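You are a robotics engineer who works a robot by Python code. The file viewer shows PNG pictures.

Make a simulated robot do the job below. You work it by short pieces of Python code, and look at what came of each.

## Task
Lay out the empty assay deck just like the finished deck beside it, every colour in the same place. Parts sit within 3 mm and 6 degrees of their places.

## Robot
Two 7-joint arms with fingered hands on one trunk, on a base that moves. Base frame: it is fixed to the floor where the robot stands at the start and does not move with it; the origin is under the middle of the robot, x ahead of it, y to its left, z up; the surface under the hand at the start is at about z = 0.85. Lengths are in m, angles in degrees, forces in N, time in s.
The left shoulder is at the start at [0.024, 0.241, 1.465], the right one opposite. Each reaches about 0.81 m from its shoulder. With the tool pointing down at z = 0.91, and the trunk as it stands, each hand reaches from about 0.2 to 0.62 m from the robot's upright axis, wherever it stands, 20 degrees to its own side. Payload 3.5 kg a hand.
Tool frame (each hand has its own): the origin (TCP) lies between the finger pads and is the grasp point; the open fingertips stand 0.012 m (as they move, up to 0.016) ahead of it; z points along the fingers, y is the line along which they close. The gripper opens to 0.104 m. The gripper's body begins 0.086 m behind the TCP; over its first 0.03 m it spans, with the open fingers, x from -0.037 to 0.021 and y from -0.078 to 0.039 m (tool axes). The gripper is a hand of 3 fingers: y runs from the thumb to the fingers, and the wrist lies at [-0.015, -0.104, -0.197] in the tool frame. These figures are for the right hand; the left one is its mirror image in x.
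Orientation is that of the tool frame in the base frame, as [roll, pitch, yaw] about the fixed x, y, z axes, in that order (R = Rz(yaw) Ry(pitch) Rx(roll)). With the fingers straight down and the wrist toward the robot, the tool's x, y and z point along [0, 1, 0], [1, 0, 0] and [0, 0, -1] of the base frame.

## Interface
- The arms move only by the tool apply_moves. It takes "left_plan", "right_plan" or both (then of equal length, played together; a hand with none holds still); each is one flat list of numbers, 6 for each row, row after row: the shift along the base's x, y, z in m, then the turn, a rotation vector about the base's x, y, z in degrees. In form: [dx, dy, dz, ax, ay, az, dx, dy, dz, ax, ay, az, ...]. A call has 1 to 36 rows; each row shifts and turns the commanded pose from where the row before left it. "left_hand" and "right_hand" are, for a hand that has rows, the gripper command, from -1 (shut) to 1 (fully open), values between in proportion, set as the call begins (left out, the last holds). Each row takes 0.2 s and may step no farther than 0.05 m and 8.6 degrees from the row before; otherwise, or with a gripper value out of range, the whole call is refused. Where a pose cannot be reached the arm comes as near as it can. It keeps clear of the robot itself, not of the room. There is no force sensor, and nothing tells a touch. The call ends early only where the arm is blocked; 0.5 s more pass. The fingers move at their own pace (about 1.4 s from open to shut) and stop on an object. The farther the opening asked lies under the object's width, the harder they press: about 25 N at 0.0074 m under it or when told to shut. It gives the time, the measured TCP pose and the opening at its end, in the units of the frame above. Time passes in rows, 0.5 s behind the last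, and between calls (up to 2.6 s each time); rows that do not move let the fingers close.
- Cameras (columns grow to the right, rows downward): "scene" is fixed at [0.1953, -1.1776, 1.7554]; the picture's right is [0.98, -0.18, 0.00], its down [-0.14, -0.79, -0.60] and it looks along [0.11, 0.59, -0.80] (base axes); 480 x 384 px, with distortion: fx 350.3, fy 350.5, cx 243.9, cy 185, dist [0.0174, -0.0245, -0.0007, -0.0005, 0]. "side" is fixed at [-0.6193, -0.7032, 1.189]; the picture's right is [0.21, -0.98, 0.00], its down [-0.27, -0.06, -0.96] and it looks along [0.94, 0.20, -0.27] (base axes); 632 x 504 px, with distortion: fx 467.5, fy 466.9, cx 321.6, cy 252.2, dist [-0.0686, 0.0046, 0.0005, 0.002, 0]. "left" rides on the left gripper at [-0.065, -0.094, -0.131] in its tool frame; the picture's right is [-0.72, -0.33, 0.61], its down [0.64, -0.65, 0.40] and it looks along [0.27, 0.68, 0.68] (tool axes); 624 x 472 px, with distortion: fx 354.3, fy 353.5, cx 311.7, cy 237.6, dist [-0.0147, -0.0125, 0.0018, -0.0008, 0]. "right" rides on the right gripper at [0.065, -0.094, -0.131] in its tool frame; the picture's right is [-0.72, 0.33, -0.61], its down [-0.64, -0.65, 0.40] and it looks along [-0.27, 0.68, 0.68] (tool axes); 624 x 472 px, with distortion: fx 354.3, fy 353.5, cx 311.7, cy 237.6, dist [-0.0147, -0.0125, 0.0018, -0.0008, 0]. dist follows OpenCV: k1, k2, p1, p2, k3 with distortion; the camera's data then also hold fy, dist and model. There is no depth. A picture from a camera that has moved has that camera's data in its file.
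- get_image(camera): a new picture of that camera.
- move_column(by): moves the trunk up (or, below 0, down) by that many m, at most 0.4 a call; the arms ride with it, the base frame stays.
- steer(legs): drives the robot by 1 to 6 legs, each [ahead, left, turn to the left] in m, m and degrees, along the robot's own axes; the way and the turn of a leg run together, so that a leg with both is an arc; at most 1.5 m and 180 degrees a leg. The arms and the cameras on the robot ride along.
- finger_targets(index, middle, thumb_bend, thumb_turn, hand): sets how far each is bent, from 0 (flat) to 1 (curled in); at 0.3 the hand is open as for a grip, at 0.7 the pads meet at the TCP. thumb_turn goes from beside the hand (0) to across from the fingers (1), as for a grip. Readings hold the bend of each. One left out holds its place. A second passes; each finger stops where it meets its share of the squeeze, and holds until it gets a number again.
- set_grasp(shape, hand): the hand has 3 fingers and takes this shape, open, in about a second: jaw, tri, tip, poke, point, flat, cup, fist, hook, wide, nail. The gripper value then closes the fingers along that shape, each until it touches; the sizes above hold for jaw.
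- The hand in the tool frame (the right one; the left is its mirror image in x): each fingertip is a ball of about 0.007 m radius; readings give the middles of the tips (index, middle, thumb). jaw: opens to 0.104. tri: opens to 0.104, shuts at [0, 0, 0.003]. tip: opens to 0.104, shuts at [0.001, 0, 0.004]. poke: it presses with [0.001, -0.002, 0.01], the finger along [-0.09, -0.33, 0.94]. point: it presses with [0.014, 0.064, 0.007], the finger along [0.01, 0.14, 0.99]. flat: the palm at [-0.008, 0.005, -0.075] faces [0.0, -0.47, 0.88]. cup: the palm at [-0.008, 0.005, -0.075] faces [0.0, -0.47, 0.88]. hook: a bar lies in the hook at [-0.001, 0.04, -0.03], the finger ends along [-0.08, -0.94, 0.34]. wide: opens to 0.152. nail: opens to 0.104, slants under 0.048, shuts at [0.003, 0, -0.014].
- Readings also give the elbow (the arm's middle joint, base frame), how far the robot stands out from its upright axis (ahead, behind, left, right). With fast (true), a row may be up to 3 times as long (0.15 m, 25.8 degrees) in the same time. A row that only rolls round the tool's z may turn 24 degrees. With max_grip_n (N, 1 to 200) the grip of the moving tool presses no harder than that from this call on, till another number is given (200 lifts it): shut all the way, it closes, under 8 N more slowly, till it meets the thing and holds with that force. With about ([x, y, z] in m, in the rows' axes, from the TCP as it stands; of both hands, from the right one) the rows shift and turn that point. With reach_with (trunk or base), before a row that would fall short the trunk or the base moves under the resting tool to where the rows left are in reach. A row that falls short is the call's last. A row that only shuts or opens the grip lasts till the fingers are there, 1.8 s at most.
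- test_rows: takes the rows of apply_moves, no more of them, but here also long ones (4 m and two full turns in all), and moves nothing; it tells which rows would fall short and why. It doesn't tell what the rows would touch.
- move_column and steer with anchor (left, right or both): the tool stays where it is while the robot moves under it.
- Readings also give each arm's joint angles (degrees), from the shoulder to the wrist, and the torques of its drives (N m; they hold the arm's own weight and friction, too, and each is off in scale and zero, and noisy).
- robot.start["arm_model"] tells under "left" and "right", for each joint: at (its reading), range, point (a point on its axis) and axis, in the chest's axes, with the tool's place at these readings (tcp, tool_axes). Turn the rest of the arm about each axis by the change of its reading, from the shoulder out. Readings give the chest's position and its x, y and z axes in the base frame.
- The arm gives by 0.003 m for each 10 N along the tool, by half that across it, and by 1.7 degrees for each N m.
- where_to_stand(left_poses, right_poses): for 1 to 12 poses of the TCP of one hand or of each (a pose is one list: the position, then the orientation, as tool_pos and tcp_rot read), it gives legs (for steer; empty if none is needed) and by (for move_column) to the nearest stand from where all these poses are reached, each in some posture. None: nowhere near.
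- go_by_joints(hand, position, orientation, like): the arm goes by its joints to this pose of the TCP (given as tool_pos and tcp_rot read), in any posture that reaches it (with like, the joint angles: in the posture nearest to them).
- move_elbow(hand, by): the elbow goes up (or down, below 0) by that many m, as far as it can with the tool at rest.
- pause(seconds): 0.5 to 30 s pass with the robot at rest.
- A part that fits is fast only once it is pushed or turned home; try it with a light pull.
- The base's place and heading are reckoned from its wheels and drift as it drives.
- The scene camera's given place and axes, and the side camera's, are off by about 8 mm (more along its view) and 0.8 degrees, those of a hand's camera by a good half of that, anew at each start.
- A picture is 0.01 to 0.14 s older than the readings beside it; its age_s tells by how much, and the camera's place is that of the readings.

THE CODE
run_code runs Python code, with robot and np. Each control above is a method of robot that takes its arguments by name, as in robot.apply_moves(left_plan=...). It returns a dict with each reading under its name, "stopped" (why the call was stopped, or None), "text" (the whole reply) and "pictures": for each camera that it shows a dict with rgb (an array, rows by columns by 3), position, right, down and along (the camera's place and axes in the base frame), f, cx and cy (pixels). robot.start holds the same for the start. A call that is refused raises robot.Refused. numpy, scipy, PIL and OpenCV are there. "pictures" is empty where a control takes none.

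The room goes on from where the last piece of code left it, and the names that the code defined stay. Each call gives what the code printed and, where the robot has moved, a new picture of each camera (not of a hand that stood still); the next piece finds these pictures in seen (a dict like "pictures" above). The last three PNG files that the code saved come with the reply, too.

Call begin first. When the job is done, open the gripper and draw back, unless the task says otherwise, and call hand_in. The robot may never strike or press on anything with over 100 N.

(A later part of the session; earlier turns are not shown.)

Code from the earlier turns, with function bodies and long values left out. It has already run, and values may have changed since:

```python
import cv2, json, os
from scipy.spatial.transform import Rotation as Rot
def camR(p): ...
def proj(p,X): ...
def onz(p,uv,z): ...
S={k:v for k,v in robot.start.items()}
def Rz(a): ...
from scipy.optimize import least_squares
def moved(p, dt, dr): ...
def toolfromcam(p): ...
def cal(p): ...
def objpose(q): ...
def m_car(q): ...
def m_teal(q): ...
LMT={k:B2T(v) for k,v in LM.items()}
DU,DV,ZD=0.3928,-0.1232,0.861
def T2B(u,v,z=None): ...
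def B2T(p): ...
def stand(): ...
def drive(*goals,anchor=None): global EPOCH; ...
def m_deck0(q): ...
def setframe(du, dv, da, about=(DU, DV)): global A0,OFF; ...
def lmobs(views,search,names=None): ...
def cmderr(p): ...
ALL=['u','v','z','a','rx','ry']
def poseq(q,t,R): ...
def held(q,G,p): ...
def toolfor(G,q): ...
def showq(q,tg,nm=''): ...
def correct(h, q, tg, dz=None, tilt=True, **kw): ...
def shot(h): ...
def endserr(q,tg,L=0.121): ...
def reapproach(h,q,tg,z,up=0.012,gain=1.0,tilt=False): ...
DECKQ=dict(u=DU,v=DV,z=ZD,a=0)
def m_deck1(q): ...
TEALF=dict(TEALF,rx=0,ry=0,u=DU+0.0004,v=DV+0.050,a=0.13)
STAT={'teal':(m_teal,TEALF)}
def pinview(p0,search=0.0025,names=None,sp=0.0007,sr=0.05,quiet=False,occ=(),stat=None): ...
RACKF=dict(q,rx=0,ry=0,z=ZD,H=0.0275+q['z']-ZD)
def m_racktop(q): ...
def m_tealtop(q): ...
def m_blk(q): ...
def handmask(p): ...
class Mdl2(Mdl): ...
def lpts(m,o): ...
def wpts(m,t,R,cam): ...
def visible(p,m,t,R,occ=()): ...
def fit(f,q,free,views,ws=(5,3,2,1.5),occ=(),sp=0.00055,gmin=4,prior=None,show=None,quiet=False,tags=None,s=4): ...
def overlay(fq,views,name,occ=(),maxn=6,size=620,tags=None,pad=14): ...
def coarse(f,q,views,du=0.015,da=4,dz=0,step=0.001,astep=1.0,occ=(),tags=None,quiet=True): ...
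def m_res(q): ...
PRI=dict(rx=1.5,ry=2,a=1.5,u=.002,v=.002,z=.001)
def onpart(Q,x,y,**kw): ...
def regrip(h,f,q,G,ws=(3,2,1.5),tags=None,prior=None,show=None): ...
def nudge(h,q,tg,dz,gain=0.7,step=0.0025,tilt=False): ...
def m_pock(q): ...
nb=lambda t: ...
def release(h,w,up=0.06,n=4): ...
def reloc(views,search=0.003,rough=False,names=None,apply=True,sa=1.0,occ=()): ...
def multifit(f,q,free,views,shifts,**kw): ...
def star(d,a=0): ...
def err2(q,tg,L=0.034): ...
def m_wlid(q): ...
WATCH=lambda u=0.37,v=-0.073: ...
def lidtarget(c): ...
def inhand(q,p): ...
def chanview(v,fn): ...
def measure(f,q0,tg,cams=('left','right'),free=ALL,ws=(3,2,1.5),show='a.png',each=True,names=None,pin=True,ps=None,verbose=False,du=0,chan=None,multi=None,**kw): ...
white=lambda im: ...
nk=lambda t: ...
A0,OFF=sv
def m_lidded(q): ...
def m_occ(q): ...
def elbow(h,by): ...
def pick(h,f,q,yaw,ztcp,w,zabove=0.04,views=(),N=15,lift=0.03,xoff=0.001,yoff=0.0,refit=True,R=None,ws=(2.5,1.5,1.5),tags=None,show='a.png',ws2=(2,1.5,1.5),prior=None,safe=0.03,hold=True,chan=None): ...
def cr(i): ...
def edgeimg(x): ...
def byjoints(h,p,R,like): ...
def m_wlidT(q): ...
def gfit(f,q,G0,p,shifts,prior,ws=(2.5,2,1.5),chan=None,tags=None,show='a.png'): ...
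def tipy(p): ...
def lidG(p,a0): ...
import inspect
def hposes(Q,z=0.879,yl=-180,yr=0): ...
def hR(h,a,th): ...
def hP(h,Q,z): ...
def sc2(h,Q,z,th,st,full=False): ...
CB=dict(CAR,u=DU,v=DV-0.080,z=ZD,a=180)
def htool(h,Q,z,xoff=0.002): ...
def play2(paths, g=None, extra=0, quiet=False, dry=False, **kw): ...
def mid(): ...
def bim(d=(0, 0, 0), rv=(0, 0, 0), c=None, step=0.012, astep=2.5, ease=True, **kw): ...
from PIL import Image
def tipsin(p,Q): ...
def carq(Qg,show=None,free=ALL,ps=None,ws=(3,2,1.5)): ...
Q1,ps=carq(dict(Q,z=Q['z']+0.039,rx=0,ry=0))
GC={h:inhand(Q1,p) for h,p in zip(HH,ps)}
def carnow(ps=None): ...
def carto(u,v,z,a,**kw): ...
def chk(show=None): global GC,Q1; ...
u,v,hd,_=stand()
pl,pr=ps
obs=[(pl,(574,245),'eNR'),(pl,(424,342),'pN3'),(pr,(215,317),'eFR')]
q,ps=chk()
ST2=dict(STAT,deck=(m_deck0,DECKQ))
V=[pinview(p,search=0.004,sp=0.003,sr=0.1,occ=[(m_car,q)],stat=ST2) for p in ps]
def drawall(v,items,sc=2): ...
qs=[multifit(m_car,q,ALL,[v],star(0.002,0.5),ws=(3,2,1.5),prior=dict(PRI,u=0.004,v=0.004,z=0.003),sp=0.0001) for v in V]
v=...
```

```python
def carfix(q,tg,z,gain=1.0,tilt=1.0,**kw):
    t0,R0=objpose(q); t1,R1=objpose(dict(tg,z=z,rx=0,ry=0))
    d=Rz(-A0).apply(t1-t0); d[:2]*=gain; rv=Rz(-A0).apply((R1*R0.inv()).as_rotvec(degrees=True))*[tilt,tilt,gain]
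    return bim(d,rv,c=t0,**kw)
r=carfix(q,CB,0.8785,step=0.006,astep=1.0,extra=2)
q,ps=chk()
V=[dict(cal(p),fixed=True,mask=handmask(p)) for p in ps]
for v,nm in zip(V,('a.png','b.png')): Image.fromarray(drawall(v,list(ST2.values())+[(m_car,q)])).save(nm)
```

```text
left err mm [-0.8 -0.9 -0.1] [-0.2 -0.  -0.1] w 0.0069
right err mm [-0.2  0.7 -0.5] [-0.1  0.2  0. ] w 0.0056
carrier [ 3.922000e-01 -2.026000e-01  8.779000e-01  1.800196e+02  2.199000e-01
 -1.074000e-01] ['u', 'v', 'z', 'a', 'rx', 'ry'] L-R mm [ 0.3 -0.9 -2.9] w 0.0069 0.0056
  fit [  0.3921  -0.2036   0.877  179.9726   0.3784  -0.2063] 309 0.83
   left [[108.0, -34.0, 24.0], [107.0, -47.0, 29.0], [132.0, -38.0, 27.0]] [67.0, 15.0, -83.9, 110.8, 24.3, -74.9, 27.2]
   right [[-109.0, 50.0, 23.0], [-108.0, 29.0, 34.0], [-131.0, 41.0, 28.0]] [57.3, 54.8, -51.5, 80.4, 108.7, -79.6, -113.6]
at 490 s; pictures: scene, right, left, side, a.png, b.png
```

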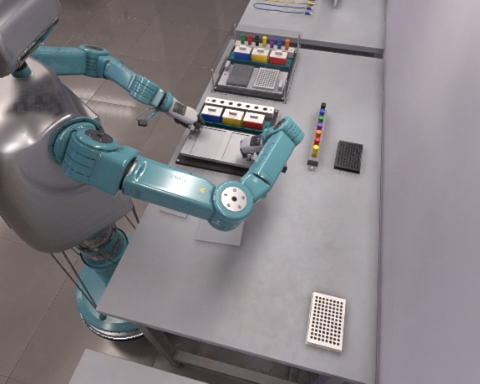

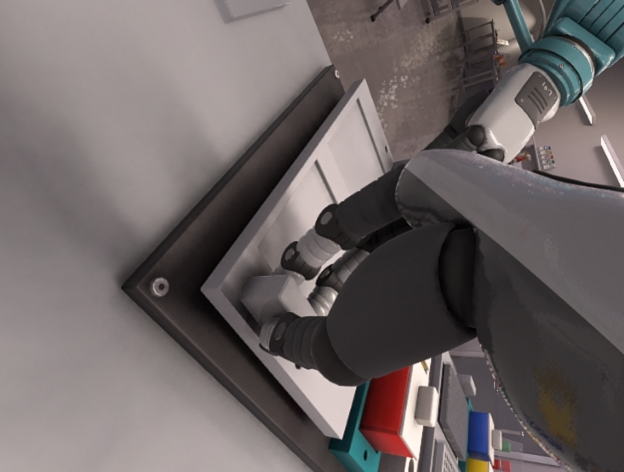

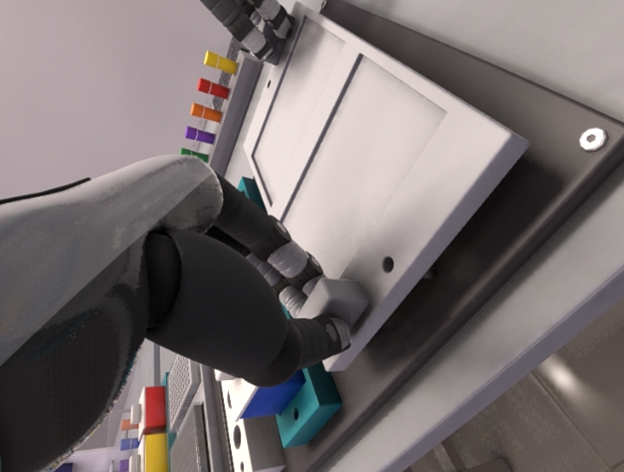

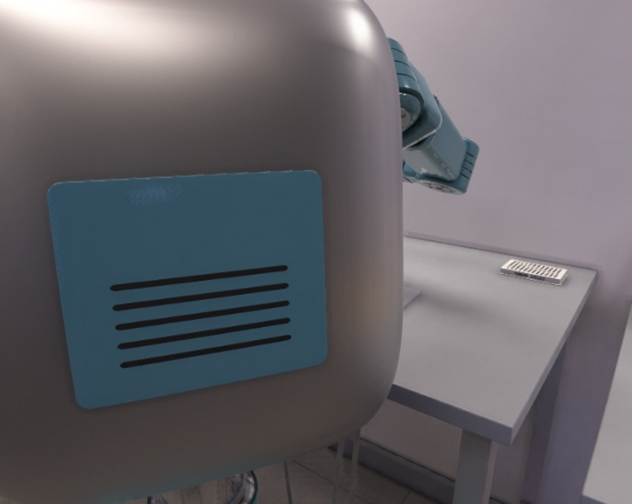

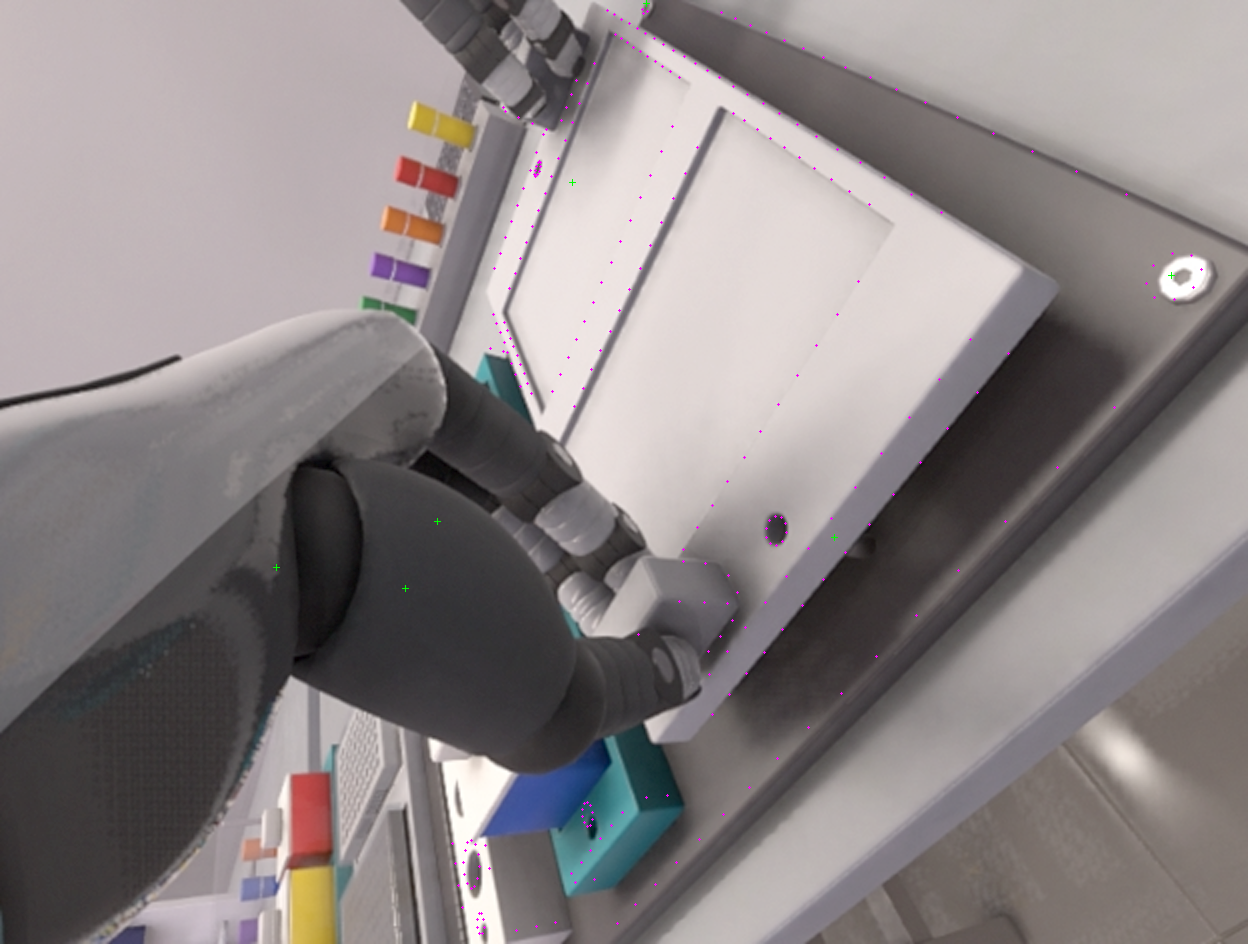

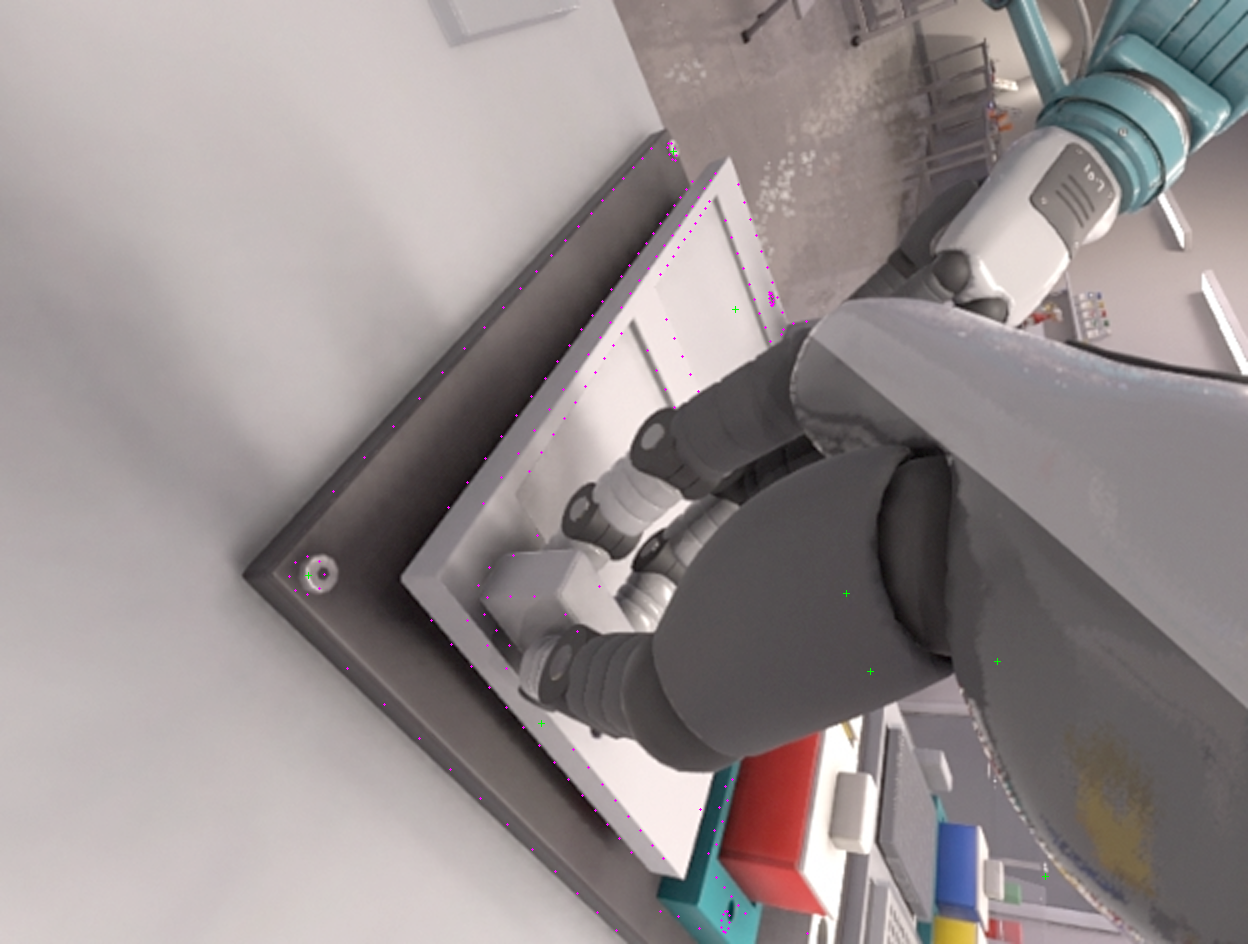

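```python
print(TEALF,RACKF); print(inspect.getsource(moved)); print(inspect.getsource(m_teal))
def ptsfix(v,pts,sp=0.004,sr=0.15,quiet=False):
    X=np.array([T2B(*x) for x,_ in pts]); uv=np.array([u for _,u in pts],float)
    f=lambda x: np.r_[(proj(moved(v,x[:3]*0.001,np.radians(x[3:])),X)-uv).ravel()/0.4,x[:3]*0.001/sp,x[3:]/sr]
    x=least_squares(f,np.zeros(6)).x; c=moved(v,x[:3]*0.001,np.radians(x[3:])); c['fixed']=True
    if not quiet: print(v['cam'],np.round(x,2),np.round(proj(c,X)-uv,1).tolist())
    return c
def part(Q,x,y,z): t,R=objpose(Q); return B2T(t+R.apply([x,y,z]))
sg=1 if abs(TEALF['a'])<90 else -1
tN=part(TEALF,-0.121*sg,0,TEALF['H']); tF=part(TEALF,0.121*sg,0,TEALF['H']); print(tN,tF)
h2=lambda x,y:((x+.5)/2-.5,(y+.5)/2-.5)
PL=[(LMT['eNR'],h2(1182,277)),(LMT['eFR'],h2(648,7)),(tN,h2(592,824)),((0.294,0.0068,0.8886),h2(475,872)),((0.2718,0.0068,0.8886),h2(484,934))]
PR=[(LMT['eFR'],h2(322,574)),(LMT['eNR'],h2(673,148)),(tF,h2(731,912))]
V2=[ptsfix(V[0],PL),ptsfix(V[1],PR)]
def holes(q,tag=''):
    out=[]
    for s,n in((1,'pN3'),(-1,'pF3')):
        e=(part(q,s*0.121,0,0)-[LMT[n][0],LMT[n][1],ZD])*1000; out.append(e)
    print(tag,'near',np.round(out[0],1),'far',np.round(out[1],1),'rx',round(q['rx'],2),'n',q.get('_n'),round(q.get('_in',0),2)); return out
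for v,nm in zip(V2,('a.png','b.png')):
    qq=multifit(m_car,q,ALL,[v],star(0.002,0.5),ws=(3,2,1.5),prior=dict(PRI,u=0.004,v=0.004,z=0.003),sp=0.0001); holes(qq,v['cam'])
    Image.fromarray(drawall(v,list(ST2.values())+[(m_car,qq)])).save(nm)
```

```text
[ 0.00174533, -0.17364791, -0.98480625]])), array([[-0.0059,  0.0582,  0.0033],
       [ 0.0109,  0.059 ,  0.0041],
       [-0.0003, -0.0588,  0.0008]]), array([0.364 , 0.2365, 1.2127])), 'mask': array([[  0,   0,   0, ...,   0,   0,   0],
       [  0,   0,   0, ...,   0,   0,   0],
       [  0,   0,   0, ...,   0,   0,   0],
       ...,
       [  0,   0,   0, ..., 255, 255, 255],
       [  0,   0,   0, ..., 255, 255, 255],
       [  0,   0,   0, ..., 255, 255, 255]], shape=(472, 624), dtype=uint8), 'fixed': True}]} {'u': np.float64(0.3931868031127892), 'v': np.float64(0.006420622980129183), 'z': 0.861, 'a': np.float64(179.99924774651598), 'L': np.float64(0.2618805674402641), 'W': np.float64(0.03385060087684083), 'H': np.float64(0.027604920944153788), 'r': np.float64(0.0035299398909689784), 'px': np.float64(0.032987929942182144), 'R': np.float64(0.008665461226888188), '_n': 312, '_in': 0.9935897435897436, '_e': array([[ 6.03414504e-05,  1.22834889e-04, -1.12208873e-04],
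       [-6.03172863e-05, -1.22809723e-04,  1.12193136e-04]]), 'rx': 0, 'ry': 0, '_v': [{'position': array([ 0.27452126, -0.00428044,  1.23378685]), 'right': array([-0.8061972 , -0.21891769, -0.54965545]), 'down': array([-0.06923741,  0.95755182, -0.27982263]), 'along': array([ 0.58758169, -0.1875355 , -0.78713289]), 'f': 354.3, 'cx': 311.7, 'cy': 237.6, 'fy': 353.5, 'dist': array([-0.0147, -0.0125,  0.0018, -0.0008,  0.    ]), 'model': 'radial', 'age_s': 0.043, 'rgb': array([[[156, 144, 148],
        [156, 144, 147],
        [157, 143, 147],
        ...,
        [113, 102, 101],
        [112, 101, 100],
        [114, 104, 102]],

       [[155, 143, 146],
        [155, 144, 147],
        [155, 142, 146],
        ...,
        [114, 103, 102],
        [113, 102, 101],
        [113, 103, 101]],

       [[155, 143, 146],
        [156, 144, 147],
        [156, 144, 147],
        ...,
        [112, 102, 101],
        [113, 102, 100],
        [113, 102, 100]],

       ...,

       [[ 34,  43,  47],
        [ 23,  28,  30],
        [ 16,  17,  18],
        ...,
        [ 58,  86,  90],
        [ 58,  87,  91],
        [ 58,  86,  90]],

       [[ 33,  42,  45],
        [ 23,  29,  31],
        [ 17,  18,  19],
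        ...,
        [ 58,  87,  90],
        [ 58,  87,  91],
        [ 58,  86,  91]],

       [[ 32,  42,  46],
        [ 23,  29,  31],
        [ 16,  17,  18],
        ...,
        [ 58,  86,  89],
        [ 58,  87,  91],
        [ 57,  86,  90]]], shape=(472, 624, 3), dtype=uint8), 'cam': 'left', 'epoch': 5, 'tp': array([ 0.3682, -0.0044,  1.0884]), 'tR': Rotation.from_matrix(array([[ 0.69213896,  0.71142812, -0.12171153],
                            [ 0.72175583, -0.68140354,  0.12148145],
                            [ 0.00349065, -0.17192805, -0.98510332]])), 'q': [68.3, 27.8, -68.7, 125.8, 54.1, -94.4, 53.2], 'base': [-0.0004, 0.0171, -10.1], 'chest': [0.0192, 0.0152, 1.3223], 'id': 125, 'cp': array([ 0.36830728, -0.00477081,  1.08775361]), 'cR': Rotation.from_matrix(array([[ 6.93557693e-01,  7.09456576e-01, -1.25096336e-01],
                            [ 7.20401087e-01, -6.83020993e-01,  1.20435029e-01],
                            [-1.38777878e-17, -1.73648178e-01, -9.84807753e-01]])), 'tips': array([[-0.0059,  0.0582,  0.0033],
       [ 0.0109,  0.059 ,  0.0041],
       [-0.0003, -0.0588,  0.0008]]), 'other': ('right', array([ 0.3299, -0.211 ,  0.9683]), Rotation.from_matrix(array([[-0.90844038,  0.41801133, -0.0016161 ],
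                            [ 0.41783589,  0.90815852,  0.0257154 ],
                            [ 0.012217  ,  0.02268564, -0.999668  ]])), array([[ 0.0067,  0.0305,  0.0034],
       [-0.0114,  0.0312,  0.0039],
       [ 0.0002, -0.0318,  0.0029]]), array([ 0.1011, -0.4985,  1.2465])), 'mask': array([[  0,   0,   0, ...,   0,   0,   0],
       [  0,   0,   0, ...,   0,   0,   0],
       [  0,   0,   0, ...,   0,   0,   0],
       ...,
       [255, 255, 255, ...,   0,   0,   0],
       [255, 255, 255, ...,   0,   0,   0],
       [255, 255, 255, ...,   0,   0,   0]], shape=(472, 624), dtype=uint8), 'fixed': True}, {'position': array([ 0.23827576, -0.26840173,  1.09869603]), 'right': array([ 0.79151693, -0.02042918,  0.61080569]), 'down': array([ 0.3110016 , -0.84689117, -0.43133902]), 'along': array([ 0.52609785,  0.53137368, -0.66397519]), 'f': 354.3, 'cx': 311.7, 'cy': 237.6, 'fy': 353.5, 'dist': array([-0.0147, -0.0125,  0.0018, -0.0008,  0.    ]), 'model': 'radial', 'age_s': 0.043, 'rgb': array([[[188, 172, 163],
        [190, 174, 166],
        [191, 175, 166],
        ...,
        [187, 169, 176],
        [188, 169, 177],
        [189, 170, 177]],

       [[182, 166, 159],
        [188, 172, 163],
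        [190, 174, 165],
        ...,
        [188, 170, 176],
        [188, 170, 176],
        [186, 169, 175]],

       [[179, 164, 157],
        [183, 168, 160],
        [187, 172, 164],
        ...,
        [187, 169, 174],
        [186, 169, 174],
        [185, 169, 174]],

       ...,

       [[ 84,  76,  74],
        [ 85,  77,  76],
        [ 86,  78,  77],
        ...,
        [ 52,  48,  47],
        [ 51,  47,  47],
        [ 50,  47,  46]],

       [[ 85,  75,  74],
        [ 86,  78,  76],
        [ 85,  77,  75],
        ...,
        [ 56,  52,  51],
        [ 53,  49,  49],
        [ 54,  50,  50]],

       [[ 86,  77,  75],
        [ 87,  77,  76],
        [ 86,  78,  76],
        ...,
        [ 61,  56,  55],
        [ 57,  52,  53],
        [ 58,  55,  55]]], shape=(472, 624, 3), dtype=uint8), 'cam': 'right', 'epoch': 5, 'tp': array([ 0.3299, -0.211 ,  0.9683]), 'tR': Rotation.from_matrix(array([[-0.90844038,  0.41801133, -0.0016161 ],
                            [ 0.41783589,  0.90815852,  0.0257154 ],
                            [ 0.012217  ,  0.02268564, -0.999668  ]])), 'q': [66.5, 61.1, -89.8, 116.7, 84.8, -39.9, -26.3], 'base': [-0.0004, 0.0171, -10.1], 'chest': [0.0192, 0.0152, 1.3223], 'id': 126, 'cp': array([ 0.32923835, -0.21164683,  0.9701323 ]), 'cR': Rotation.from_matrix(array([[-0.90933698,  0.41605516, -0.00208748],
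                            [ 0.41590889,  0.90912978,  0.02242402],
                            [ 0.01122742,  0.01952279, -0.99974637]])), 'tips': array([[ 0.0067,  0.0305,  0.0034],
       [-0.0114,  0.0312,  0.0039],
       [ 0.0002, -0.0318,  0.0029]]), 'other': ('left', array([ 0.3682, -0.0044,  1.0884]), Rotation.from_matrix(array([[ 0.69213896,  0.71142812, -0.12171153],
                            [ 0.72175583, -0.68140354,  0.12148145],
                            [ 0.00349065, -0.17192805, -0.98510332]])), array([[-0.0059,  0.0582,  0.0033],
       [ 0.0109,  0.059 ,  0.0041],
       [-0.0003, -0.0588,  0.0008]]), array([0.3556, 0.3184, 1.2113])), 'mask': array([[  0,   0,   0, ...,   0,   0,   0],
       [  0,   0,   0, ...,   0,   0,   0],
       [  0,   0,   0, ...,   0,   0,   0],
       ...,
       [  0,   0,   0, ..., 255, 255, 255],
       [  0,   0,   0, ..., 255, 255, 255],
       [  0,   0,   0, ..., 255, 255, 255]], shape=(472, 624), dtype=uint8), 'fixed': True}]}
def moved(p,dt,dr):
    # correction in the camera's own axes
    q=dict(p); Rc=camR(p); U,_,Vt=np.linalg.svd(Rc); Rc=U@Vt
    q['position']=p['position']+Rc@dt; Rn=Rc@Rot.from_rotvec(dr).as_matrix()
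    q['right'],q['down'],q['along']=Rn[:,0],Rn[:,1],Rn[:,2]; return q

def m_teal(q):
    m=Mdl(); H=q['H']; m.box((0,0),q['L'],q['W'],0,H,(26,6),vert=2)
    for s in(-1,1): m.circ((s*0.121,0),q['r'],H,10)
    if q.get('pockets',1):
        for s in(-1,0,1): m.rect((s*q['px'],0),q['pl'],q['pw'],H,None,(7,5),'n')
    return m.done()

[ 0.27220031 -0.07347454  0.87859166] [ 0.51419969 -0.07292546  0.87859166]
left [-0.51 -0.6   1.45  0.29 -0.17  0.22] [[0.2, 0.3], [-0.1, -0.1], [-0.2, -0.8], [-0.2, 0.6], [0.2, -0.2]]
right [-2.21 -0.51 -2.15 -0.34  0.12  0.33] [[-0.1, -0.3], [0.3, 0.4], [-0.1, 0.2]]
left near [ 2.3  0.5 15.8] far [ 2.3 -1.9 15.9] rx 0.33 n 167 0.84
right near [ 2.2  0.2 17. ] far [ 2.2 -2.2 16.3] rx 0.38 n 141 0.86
at 490 s; pictures: a.png, b.png
```

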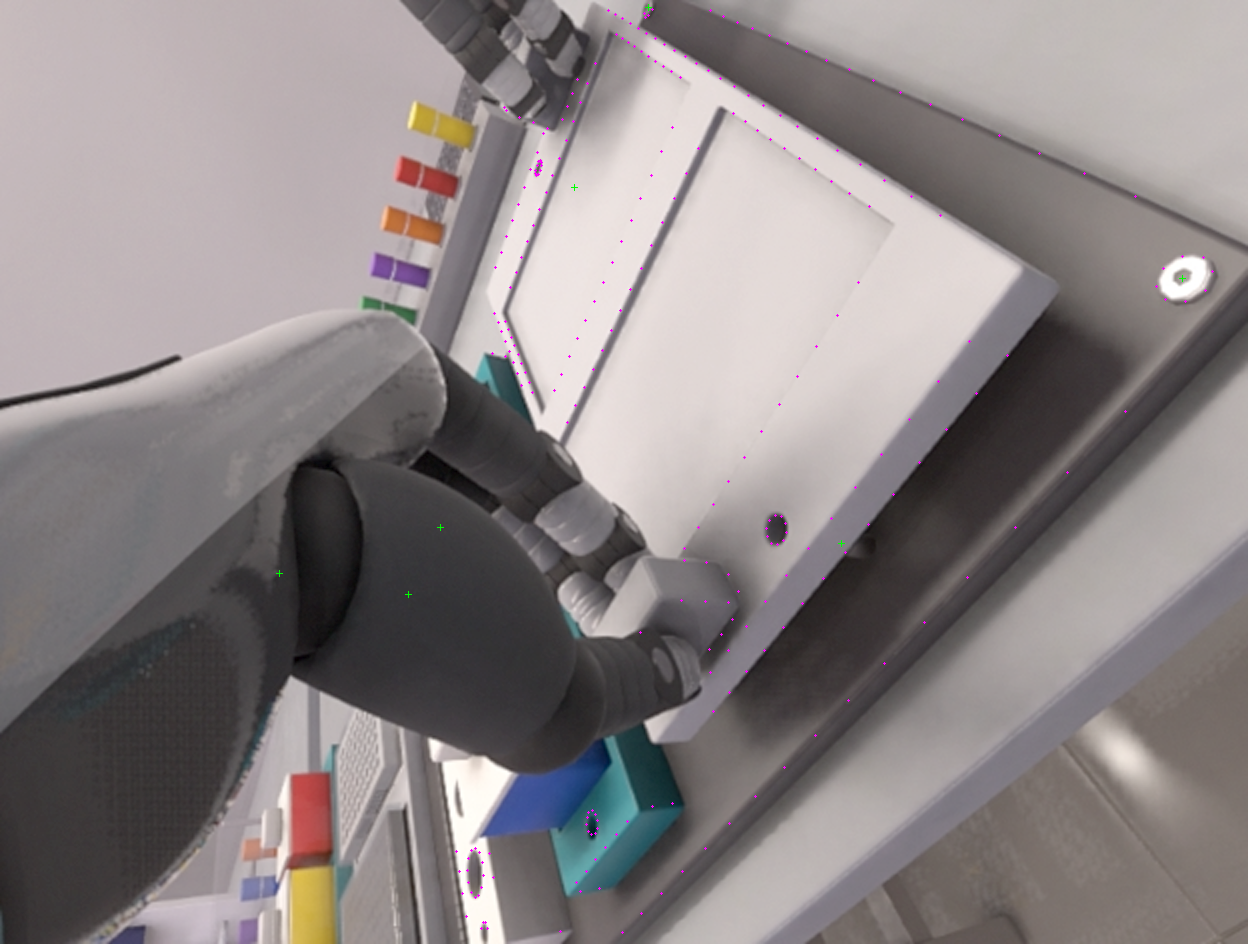

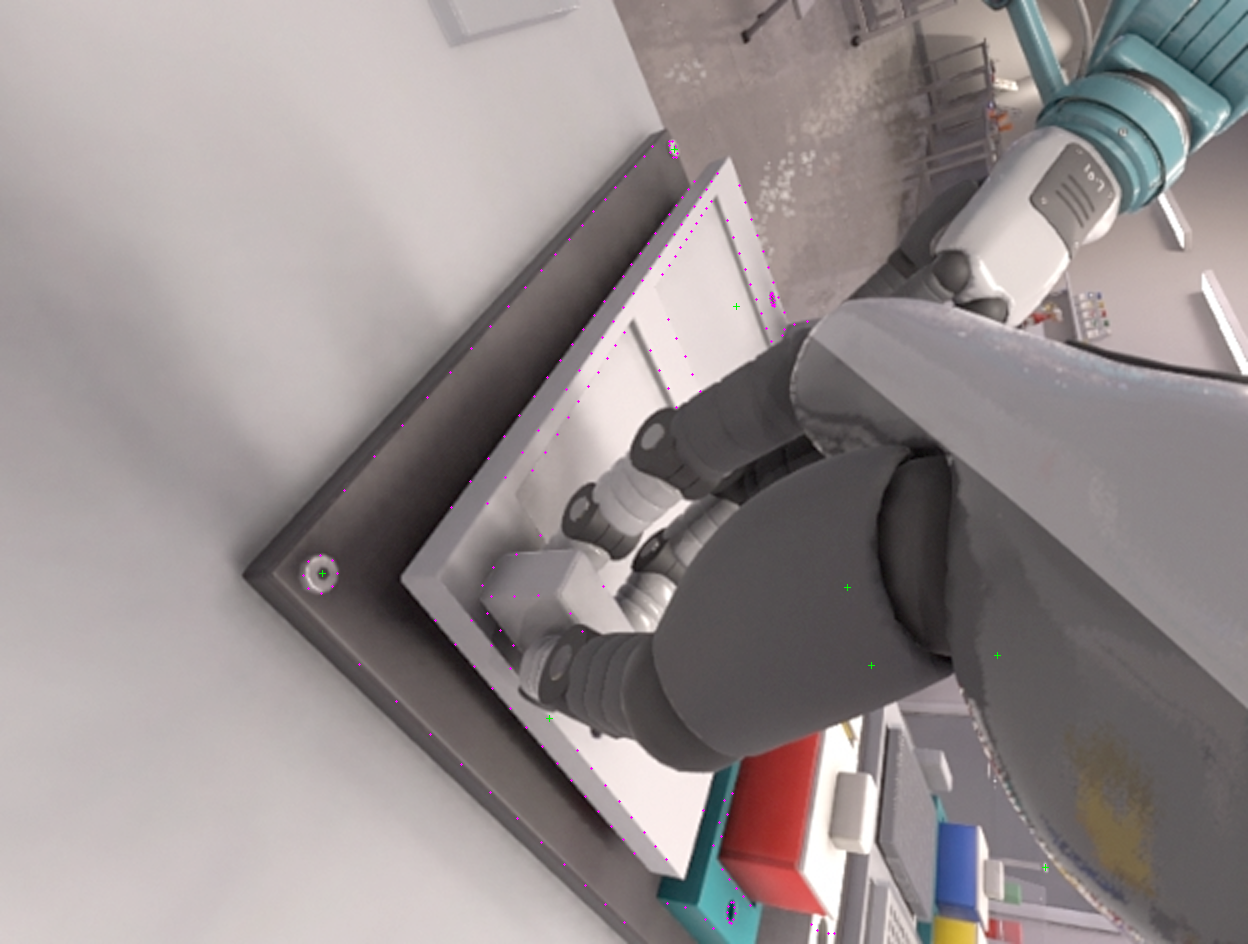

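```python
for D in(TEALF,RACKF): D.pop('_v',None)
def track(ref,uv,new,guess,r=6,s=9,up=4):
    def patch(im,c,r): 
        M=np.array([[1/up,0,c[0]-r],[0,1/up,c[1]-r]]); n=2*r*up+1
        return cv2.warpAffine(im.astype(np.float32),M,(n,n),flags=cv2.INTER_CUBIC|cv2.WARP_INVERSE_MAP,borderMode=cv2.BORDER_REPLICATE)
    T=patch(ref,uv,r); I=patch(new,guess,r+s); c=cv2.matchTemplate(I,T,cv2.TM_CCOEFF_NORMED); j,i=np.unravel_index(c.argmax(),c.shape)
    return np.array(guess)+(np.array([i,j])/up-s),c.max()
REF=[(V[0],V2[0],PL),(V[1],V2[1],PR)]
def carmeas(q,show=True):
    ps=[shot('left'),shot('right')]; qs=[]; vs=[]
    for p,(v0,v1,P) in zip(ps,REF):
        v=dict(cal(p),fixed=True,mask=handmask(p)); pts=[]
        for X,uv in P:
            g=proj(v,T2B(*X))+np.array(uv)-proj(v0,T2B(*X))
            if not(5<g[0]<618 and 5<g[1]<467): continue
            d=np.linalg.norm(T2B(*X)-v['position']); u2,sc=track(v0['rgb'],uv,p['rgb'],g,r=int(np.clip(1.6/d,4,11)))
            if sc>0.75: pts.append((X,u2))
        g=ptsfix(v,pts); vs.append(g)
        q0=held(Q1,GC[p['cam']],p); t,R=objpose(q0); dR=Rot.from_matrix(camR(g)@camR(v).T); t=g['position']+dR.apply(t-v['position']); T=B2T(t)
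        q0=dict(q0,u=T[0],v=T[1],z=T[2],a=(q0['a']+dR.as_rotvec(degrees=True)[2])%360)
        qq=multifit(m_car,q0,ALL,[g],star(0.0015,0.5),ws=(3,2,1.5),prior=dict(PRI,u=0.004,v=0.004,z=0.003),sp=0.0001); holes(qq,v['cam']); qs.append(qq)
        tp,tR=toolfromcam(p); t,R=objpose(q0)
    if show:
        Image.fromarray(np.hstack([cv2.resize(drawall(g,list(ST2.values())+[(m_car,qq)]),None,fx=0.75,fy=0.75,interpolation=cv2.INTER_AREA) for g,qq in zip(vs,qs)])).save('a.png')
    print('cmd',cmderr(ps[0])[0],cmderr(ps[1])[0],'w',S['left_grip_width'],S['right_grip_width'])
    return dict(qs[0],**{k:0.5*(qs[0][k]+qs[1][k]) for k in ALL})
r=bim((-0.0022,0.0008,-0.004),(0,0,0.55),step=0.002,extra=2)
q=carmeas(q)
```

```text
left err mm [-1.3 -0.2 -0. ] [ 0.1 -0.  -0.2] w 0.0069
right err mm [-1.   1.4  0.2] [ 0.1 -0.1 -0.3] w 0.0059
left [ 0.18 -1.65  1.52  0.22 -0.1   0.3 ] [[0.2, 0.2], [-0.3, -0.4], [-0.3, 0.1], [0.2, 0.0]]
left near [ 0.5  0.6 12.4] far [ 0.5  0.3 11.5] rx 0.17 n 169 0.86
right [-1.48 -1.33 -3.05 -0.41  0.11  0.41] [[-0.1, -0.3], [0.3, 0.4], [-0.1, 0.3]]
right near [ 0.3  0.2 13.8] far [ 0.3 -0.2 12.7] rx 0.39 n 142 0.83
cmd [-0.4  1.3 -0.5] [-0.6  1.7  0.1] w 0.0069 0.0059
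at 491 s; pictures: scene, right, left, side, a.png
```

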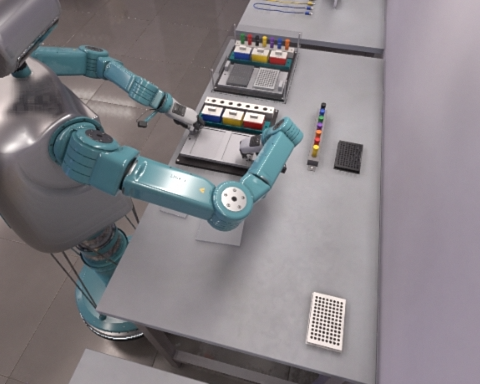

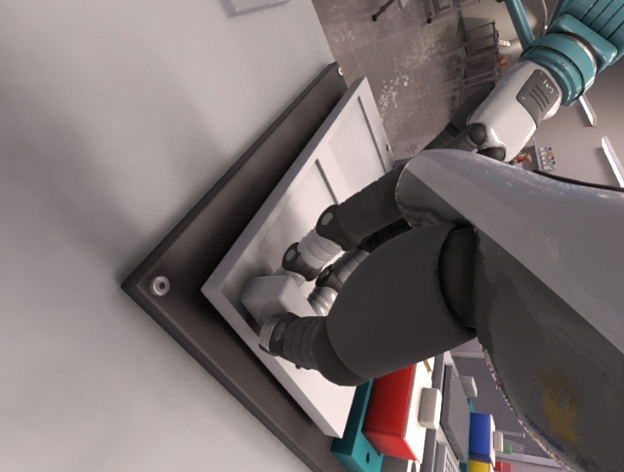

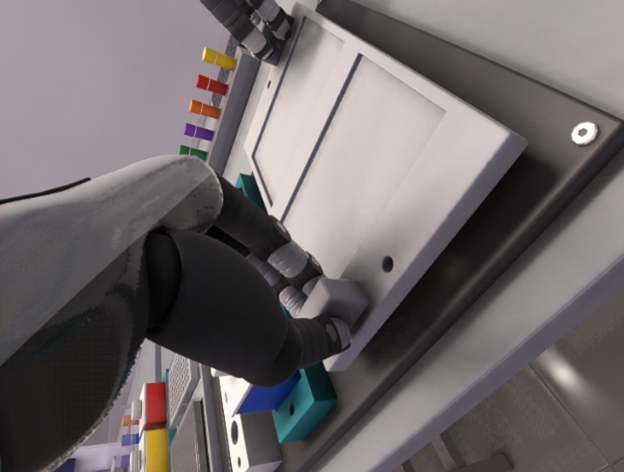

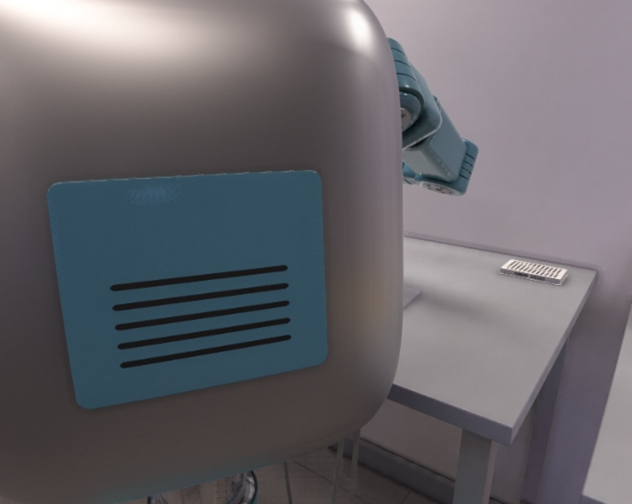

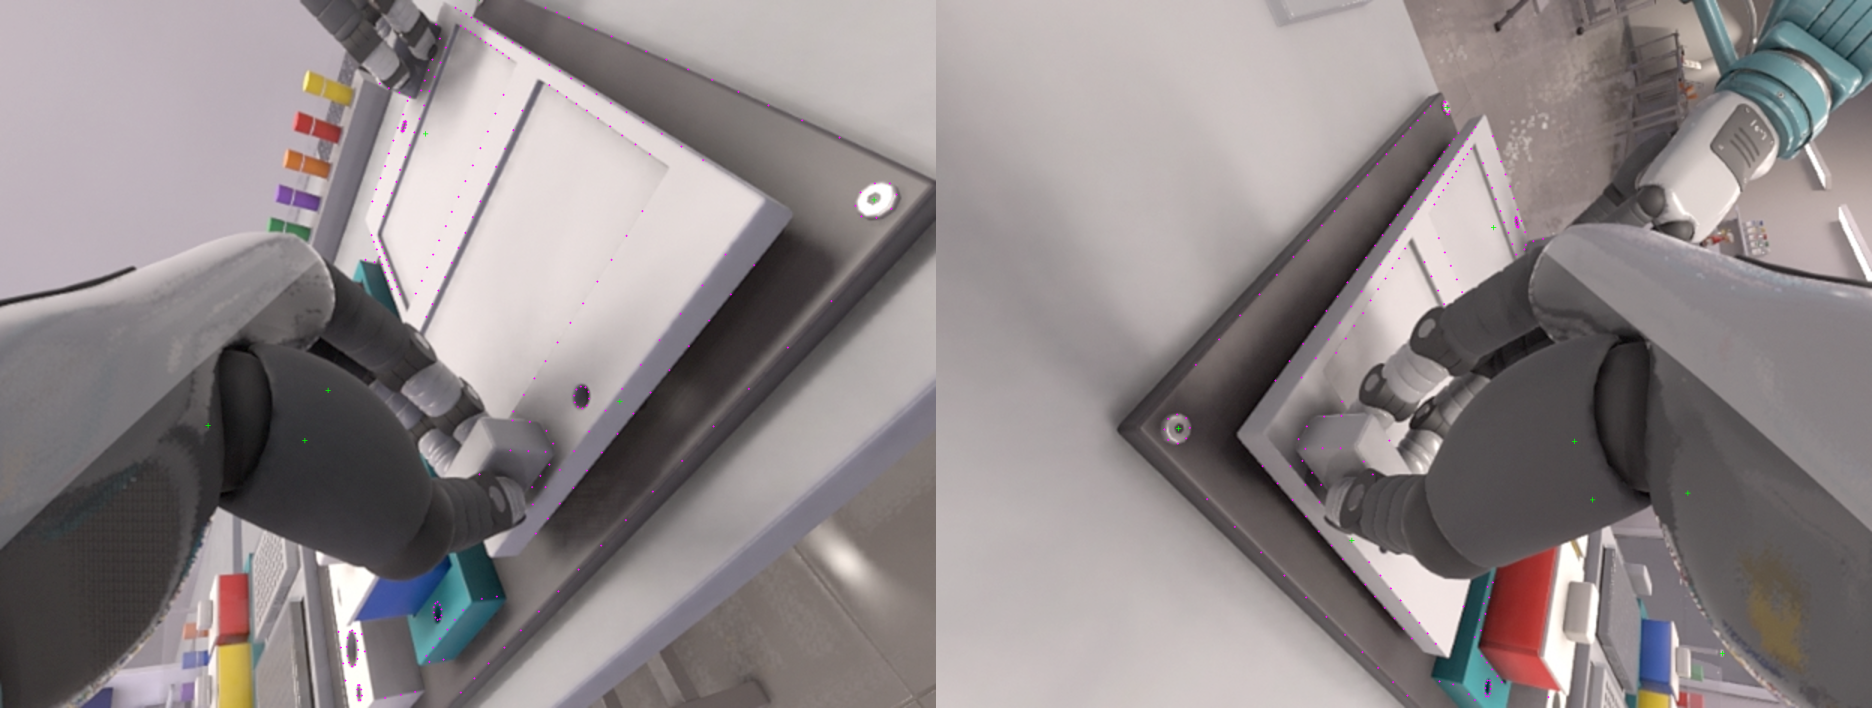

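```python
r=bim((-0.0003,-0.0002,-0.007),step=0.002,extra=2)
q=carmeas(q)
```

```text
left err mm [ 0.1 -0.5 -0.6] [ 0.1  0.2 -0.2] w 0.007
right err mm [ 0.9  0.8 -0.6] [0.  0.  0.1] w 0.006
left [ 0.59 -1.51  2.19  0.16 -0.09  0.22] [[0.2, 0.2], [-0.4, -0.6], [-0.1, 0.3], [0.2, 0.0]]
left near [0.9 0.5 4.6] far [0.9 1.  4.6] rx -0.18 n 167 0.89
right [-2.09 -0.65 -2.05 -0.38  0.13  0.28] [[-0.1, -0.3], [0.3, 0.4], [0.0, 0.2]]
right near [0.2 0.2 6.3] far [0.1 0.5 5. ] rx -0.03 n 140 0.91
cmd [ 0.3  0.8 -0.6] [ 0.6  0.9 -0.3] w 0.007 0.006
at 493 s; pictures: scene, right, left, side, a.png
```

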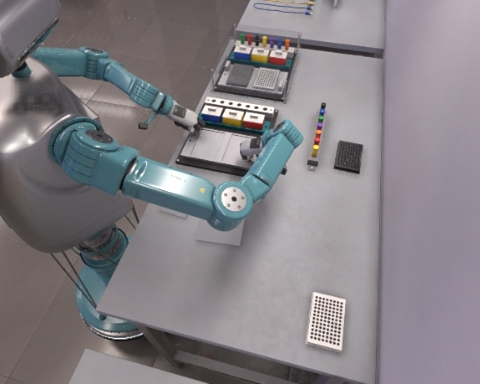

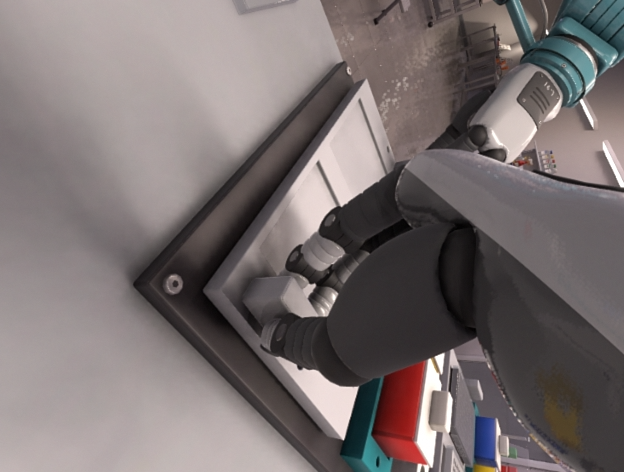

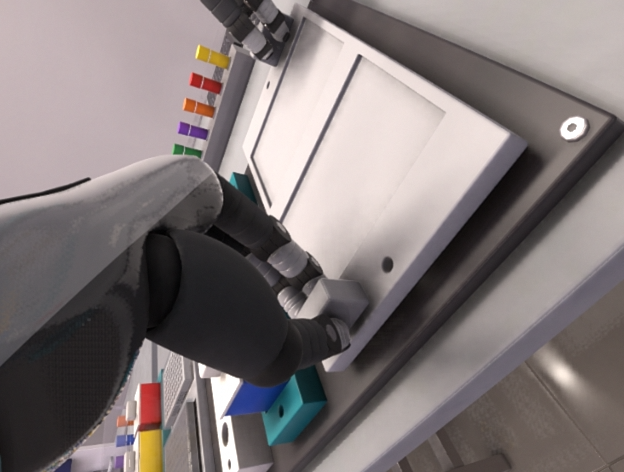

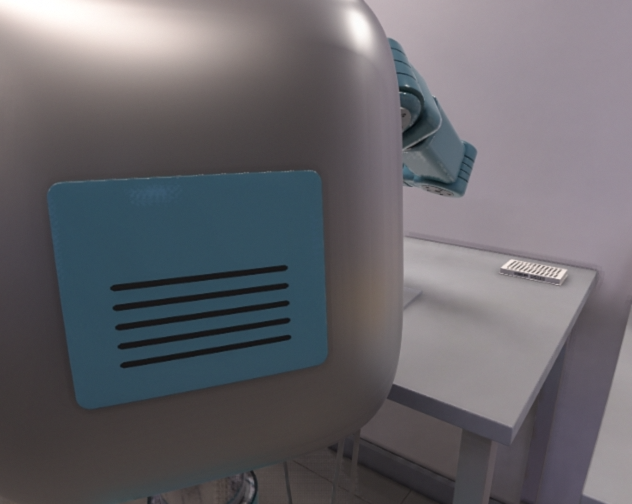

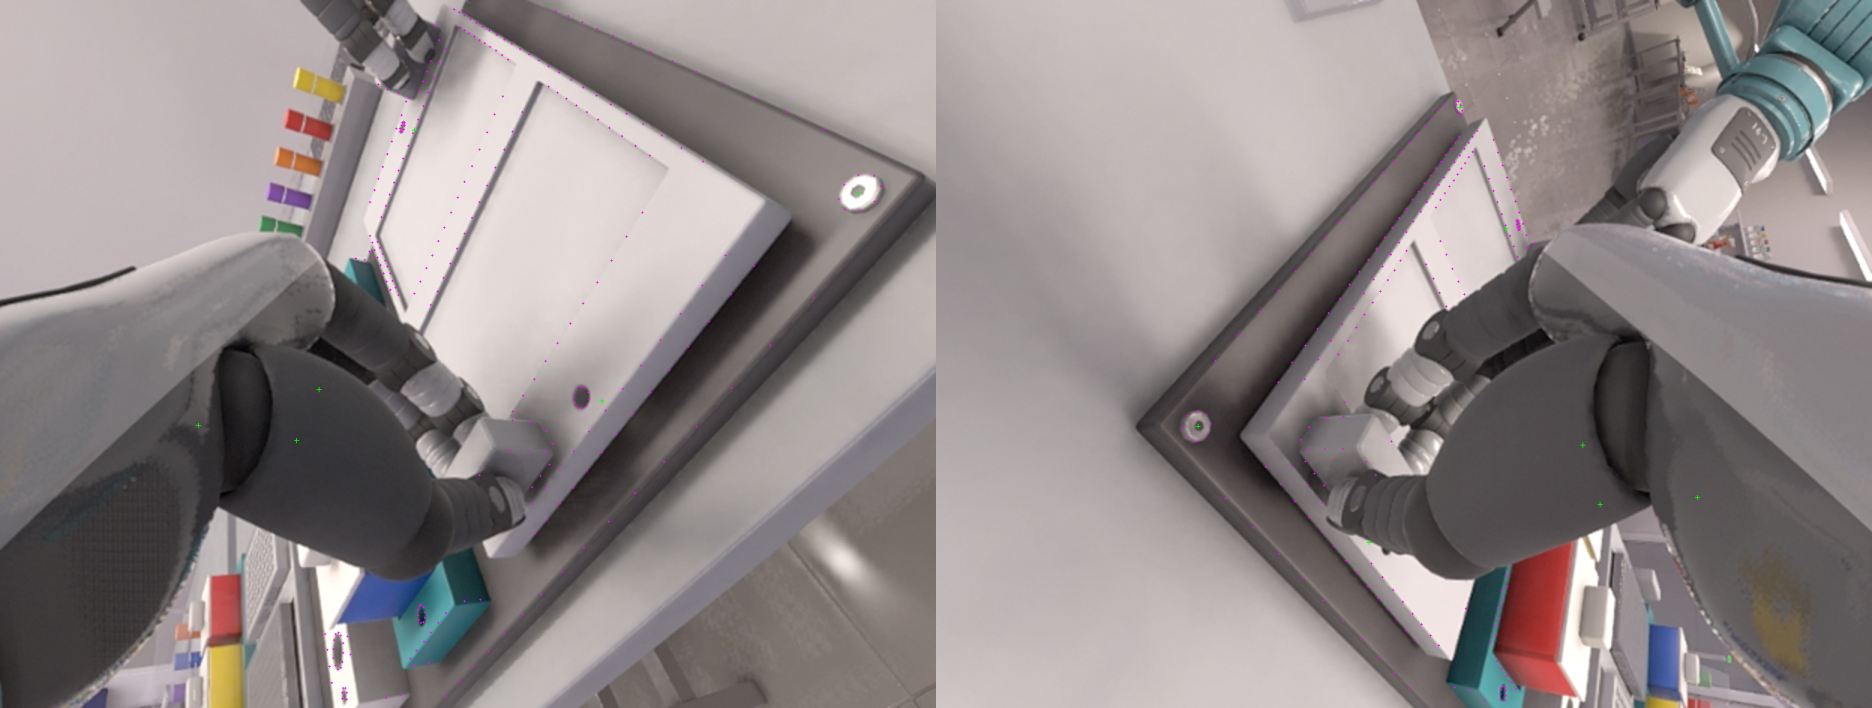

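```python
r=bim((-0.0002,-0.0002,-0.0058),step=0.002,extra=2)
q=carmeas(q)
```

```text
left err mm [-1.5  0.1 -0.1] [ 0.1  0.  -0.2] w 0.0071
right err mm [-0.2  1.2  0.1] [0.1 0.1 0.2] w 0.006
left [-0.73 -1.67  1.99  0.25 -0.13  0.36] [[0.2, 0.2], [-0.3, -0.4], [-0.3, -0.2], [0.2, 0.1]]
left near [ 0.4 -0.1 -0.8] far [0.4 0.9 0.1] rx -0.18 n 169 0.9
right [-1.84 -0.4  -2.44 -0.31  0.17  0.23] [[-0.2, -0.2], [0.3, 0.4], [0.1, 0.1]]
right near [-1.4 -0.6 -0. ] far [-1.4  1.  -1.2] rx 0.38 n 130 0.9
cmd [-1.   0.7 -1. ] [0.1 1.  0.4] w 0.0071 0.006
at 494 s; pictures: scene, right, left, side, a.png
```

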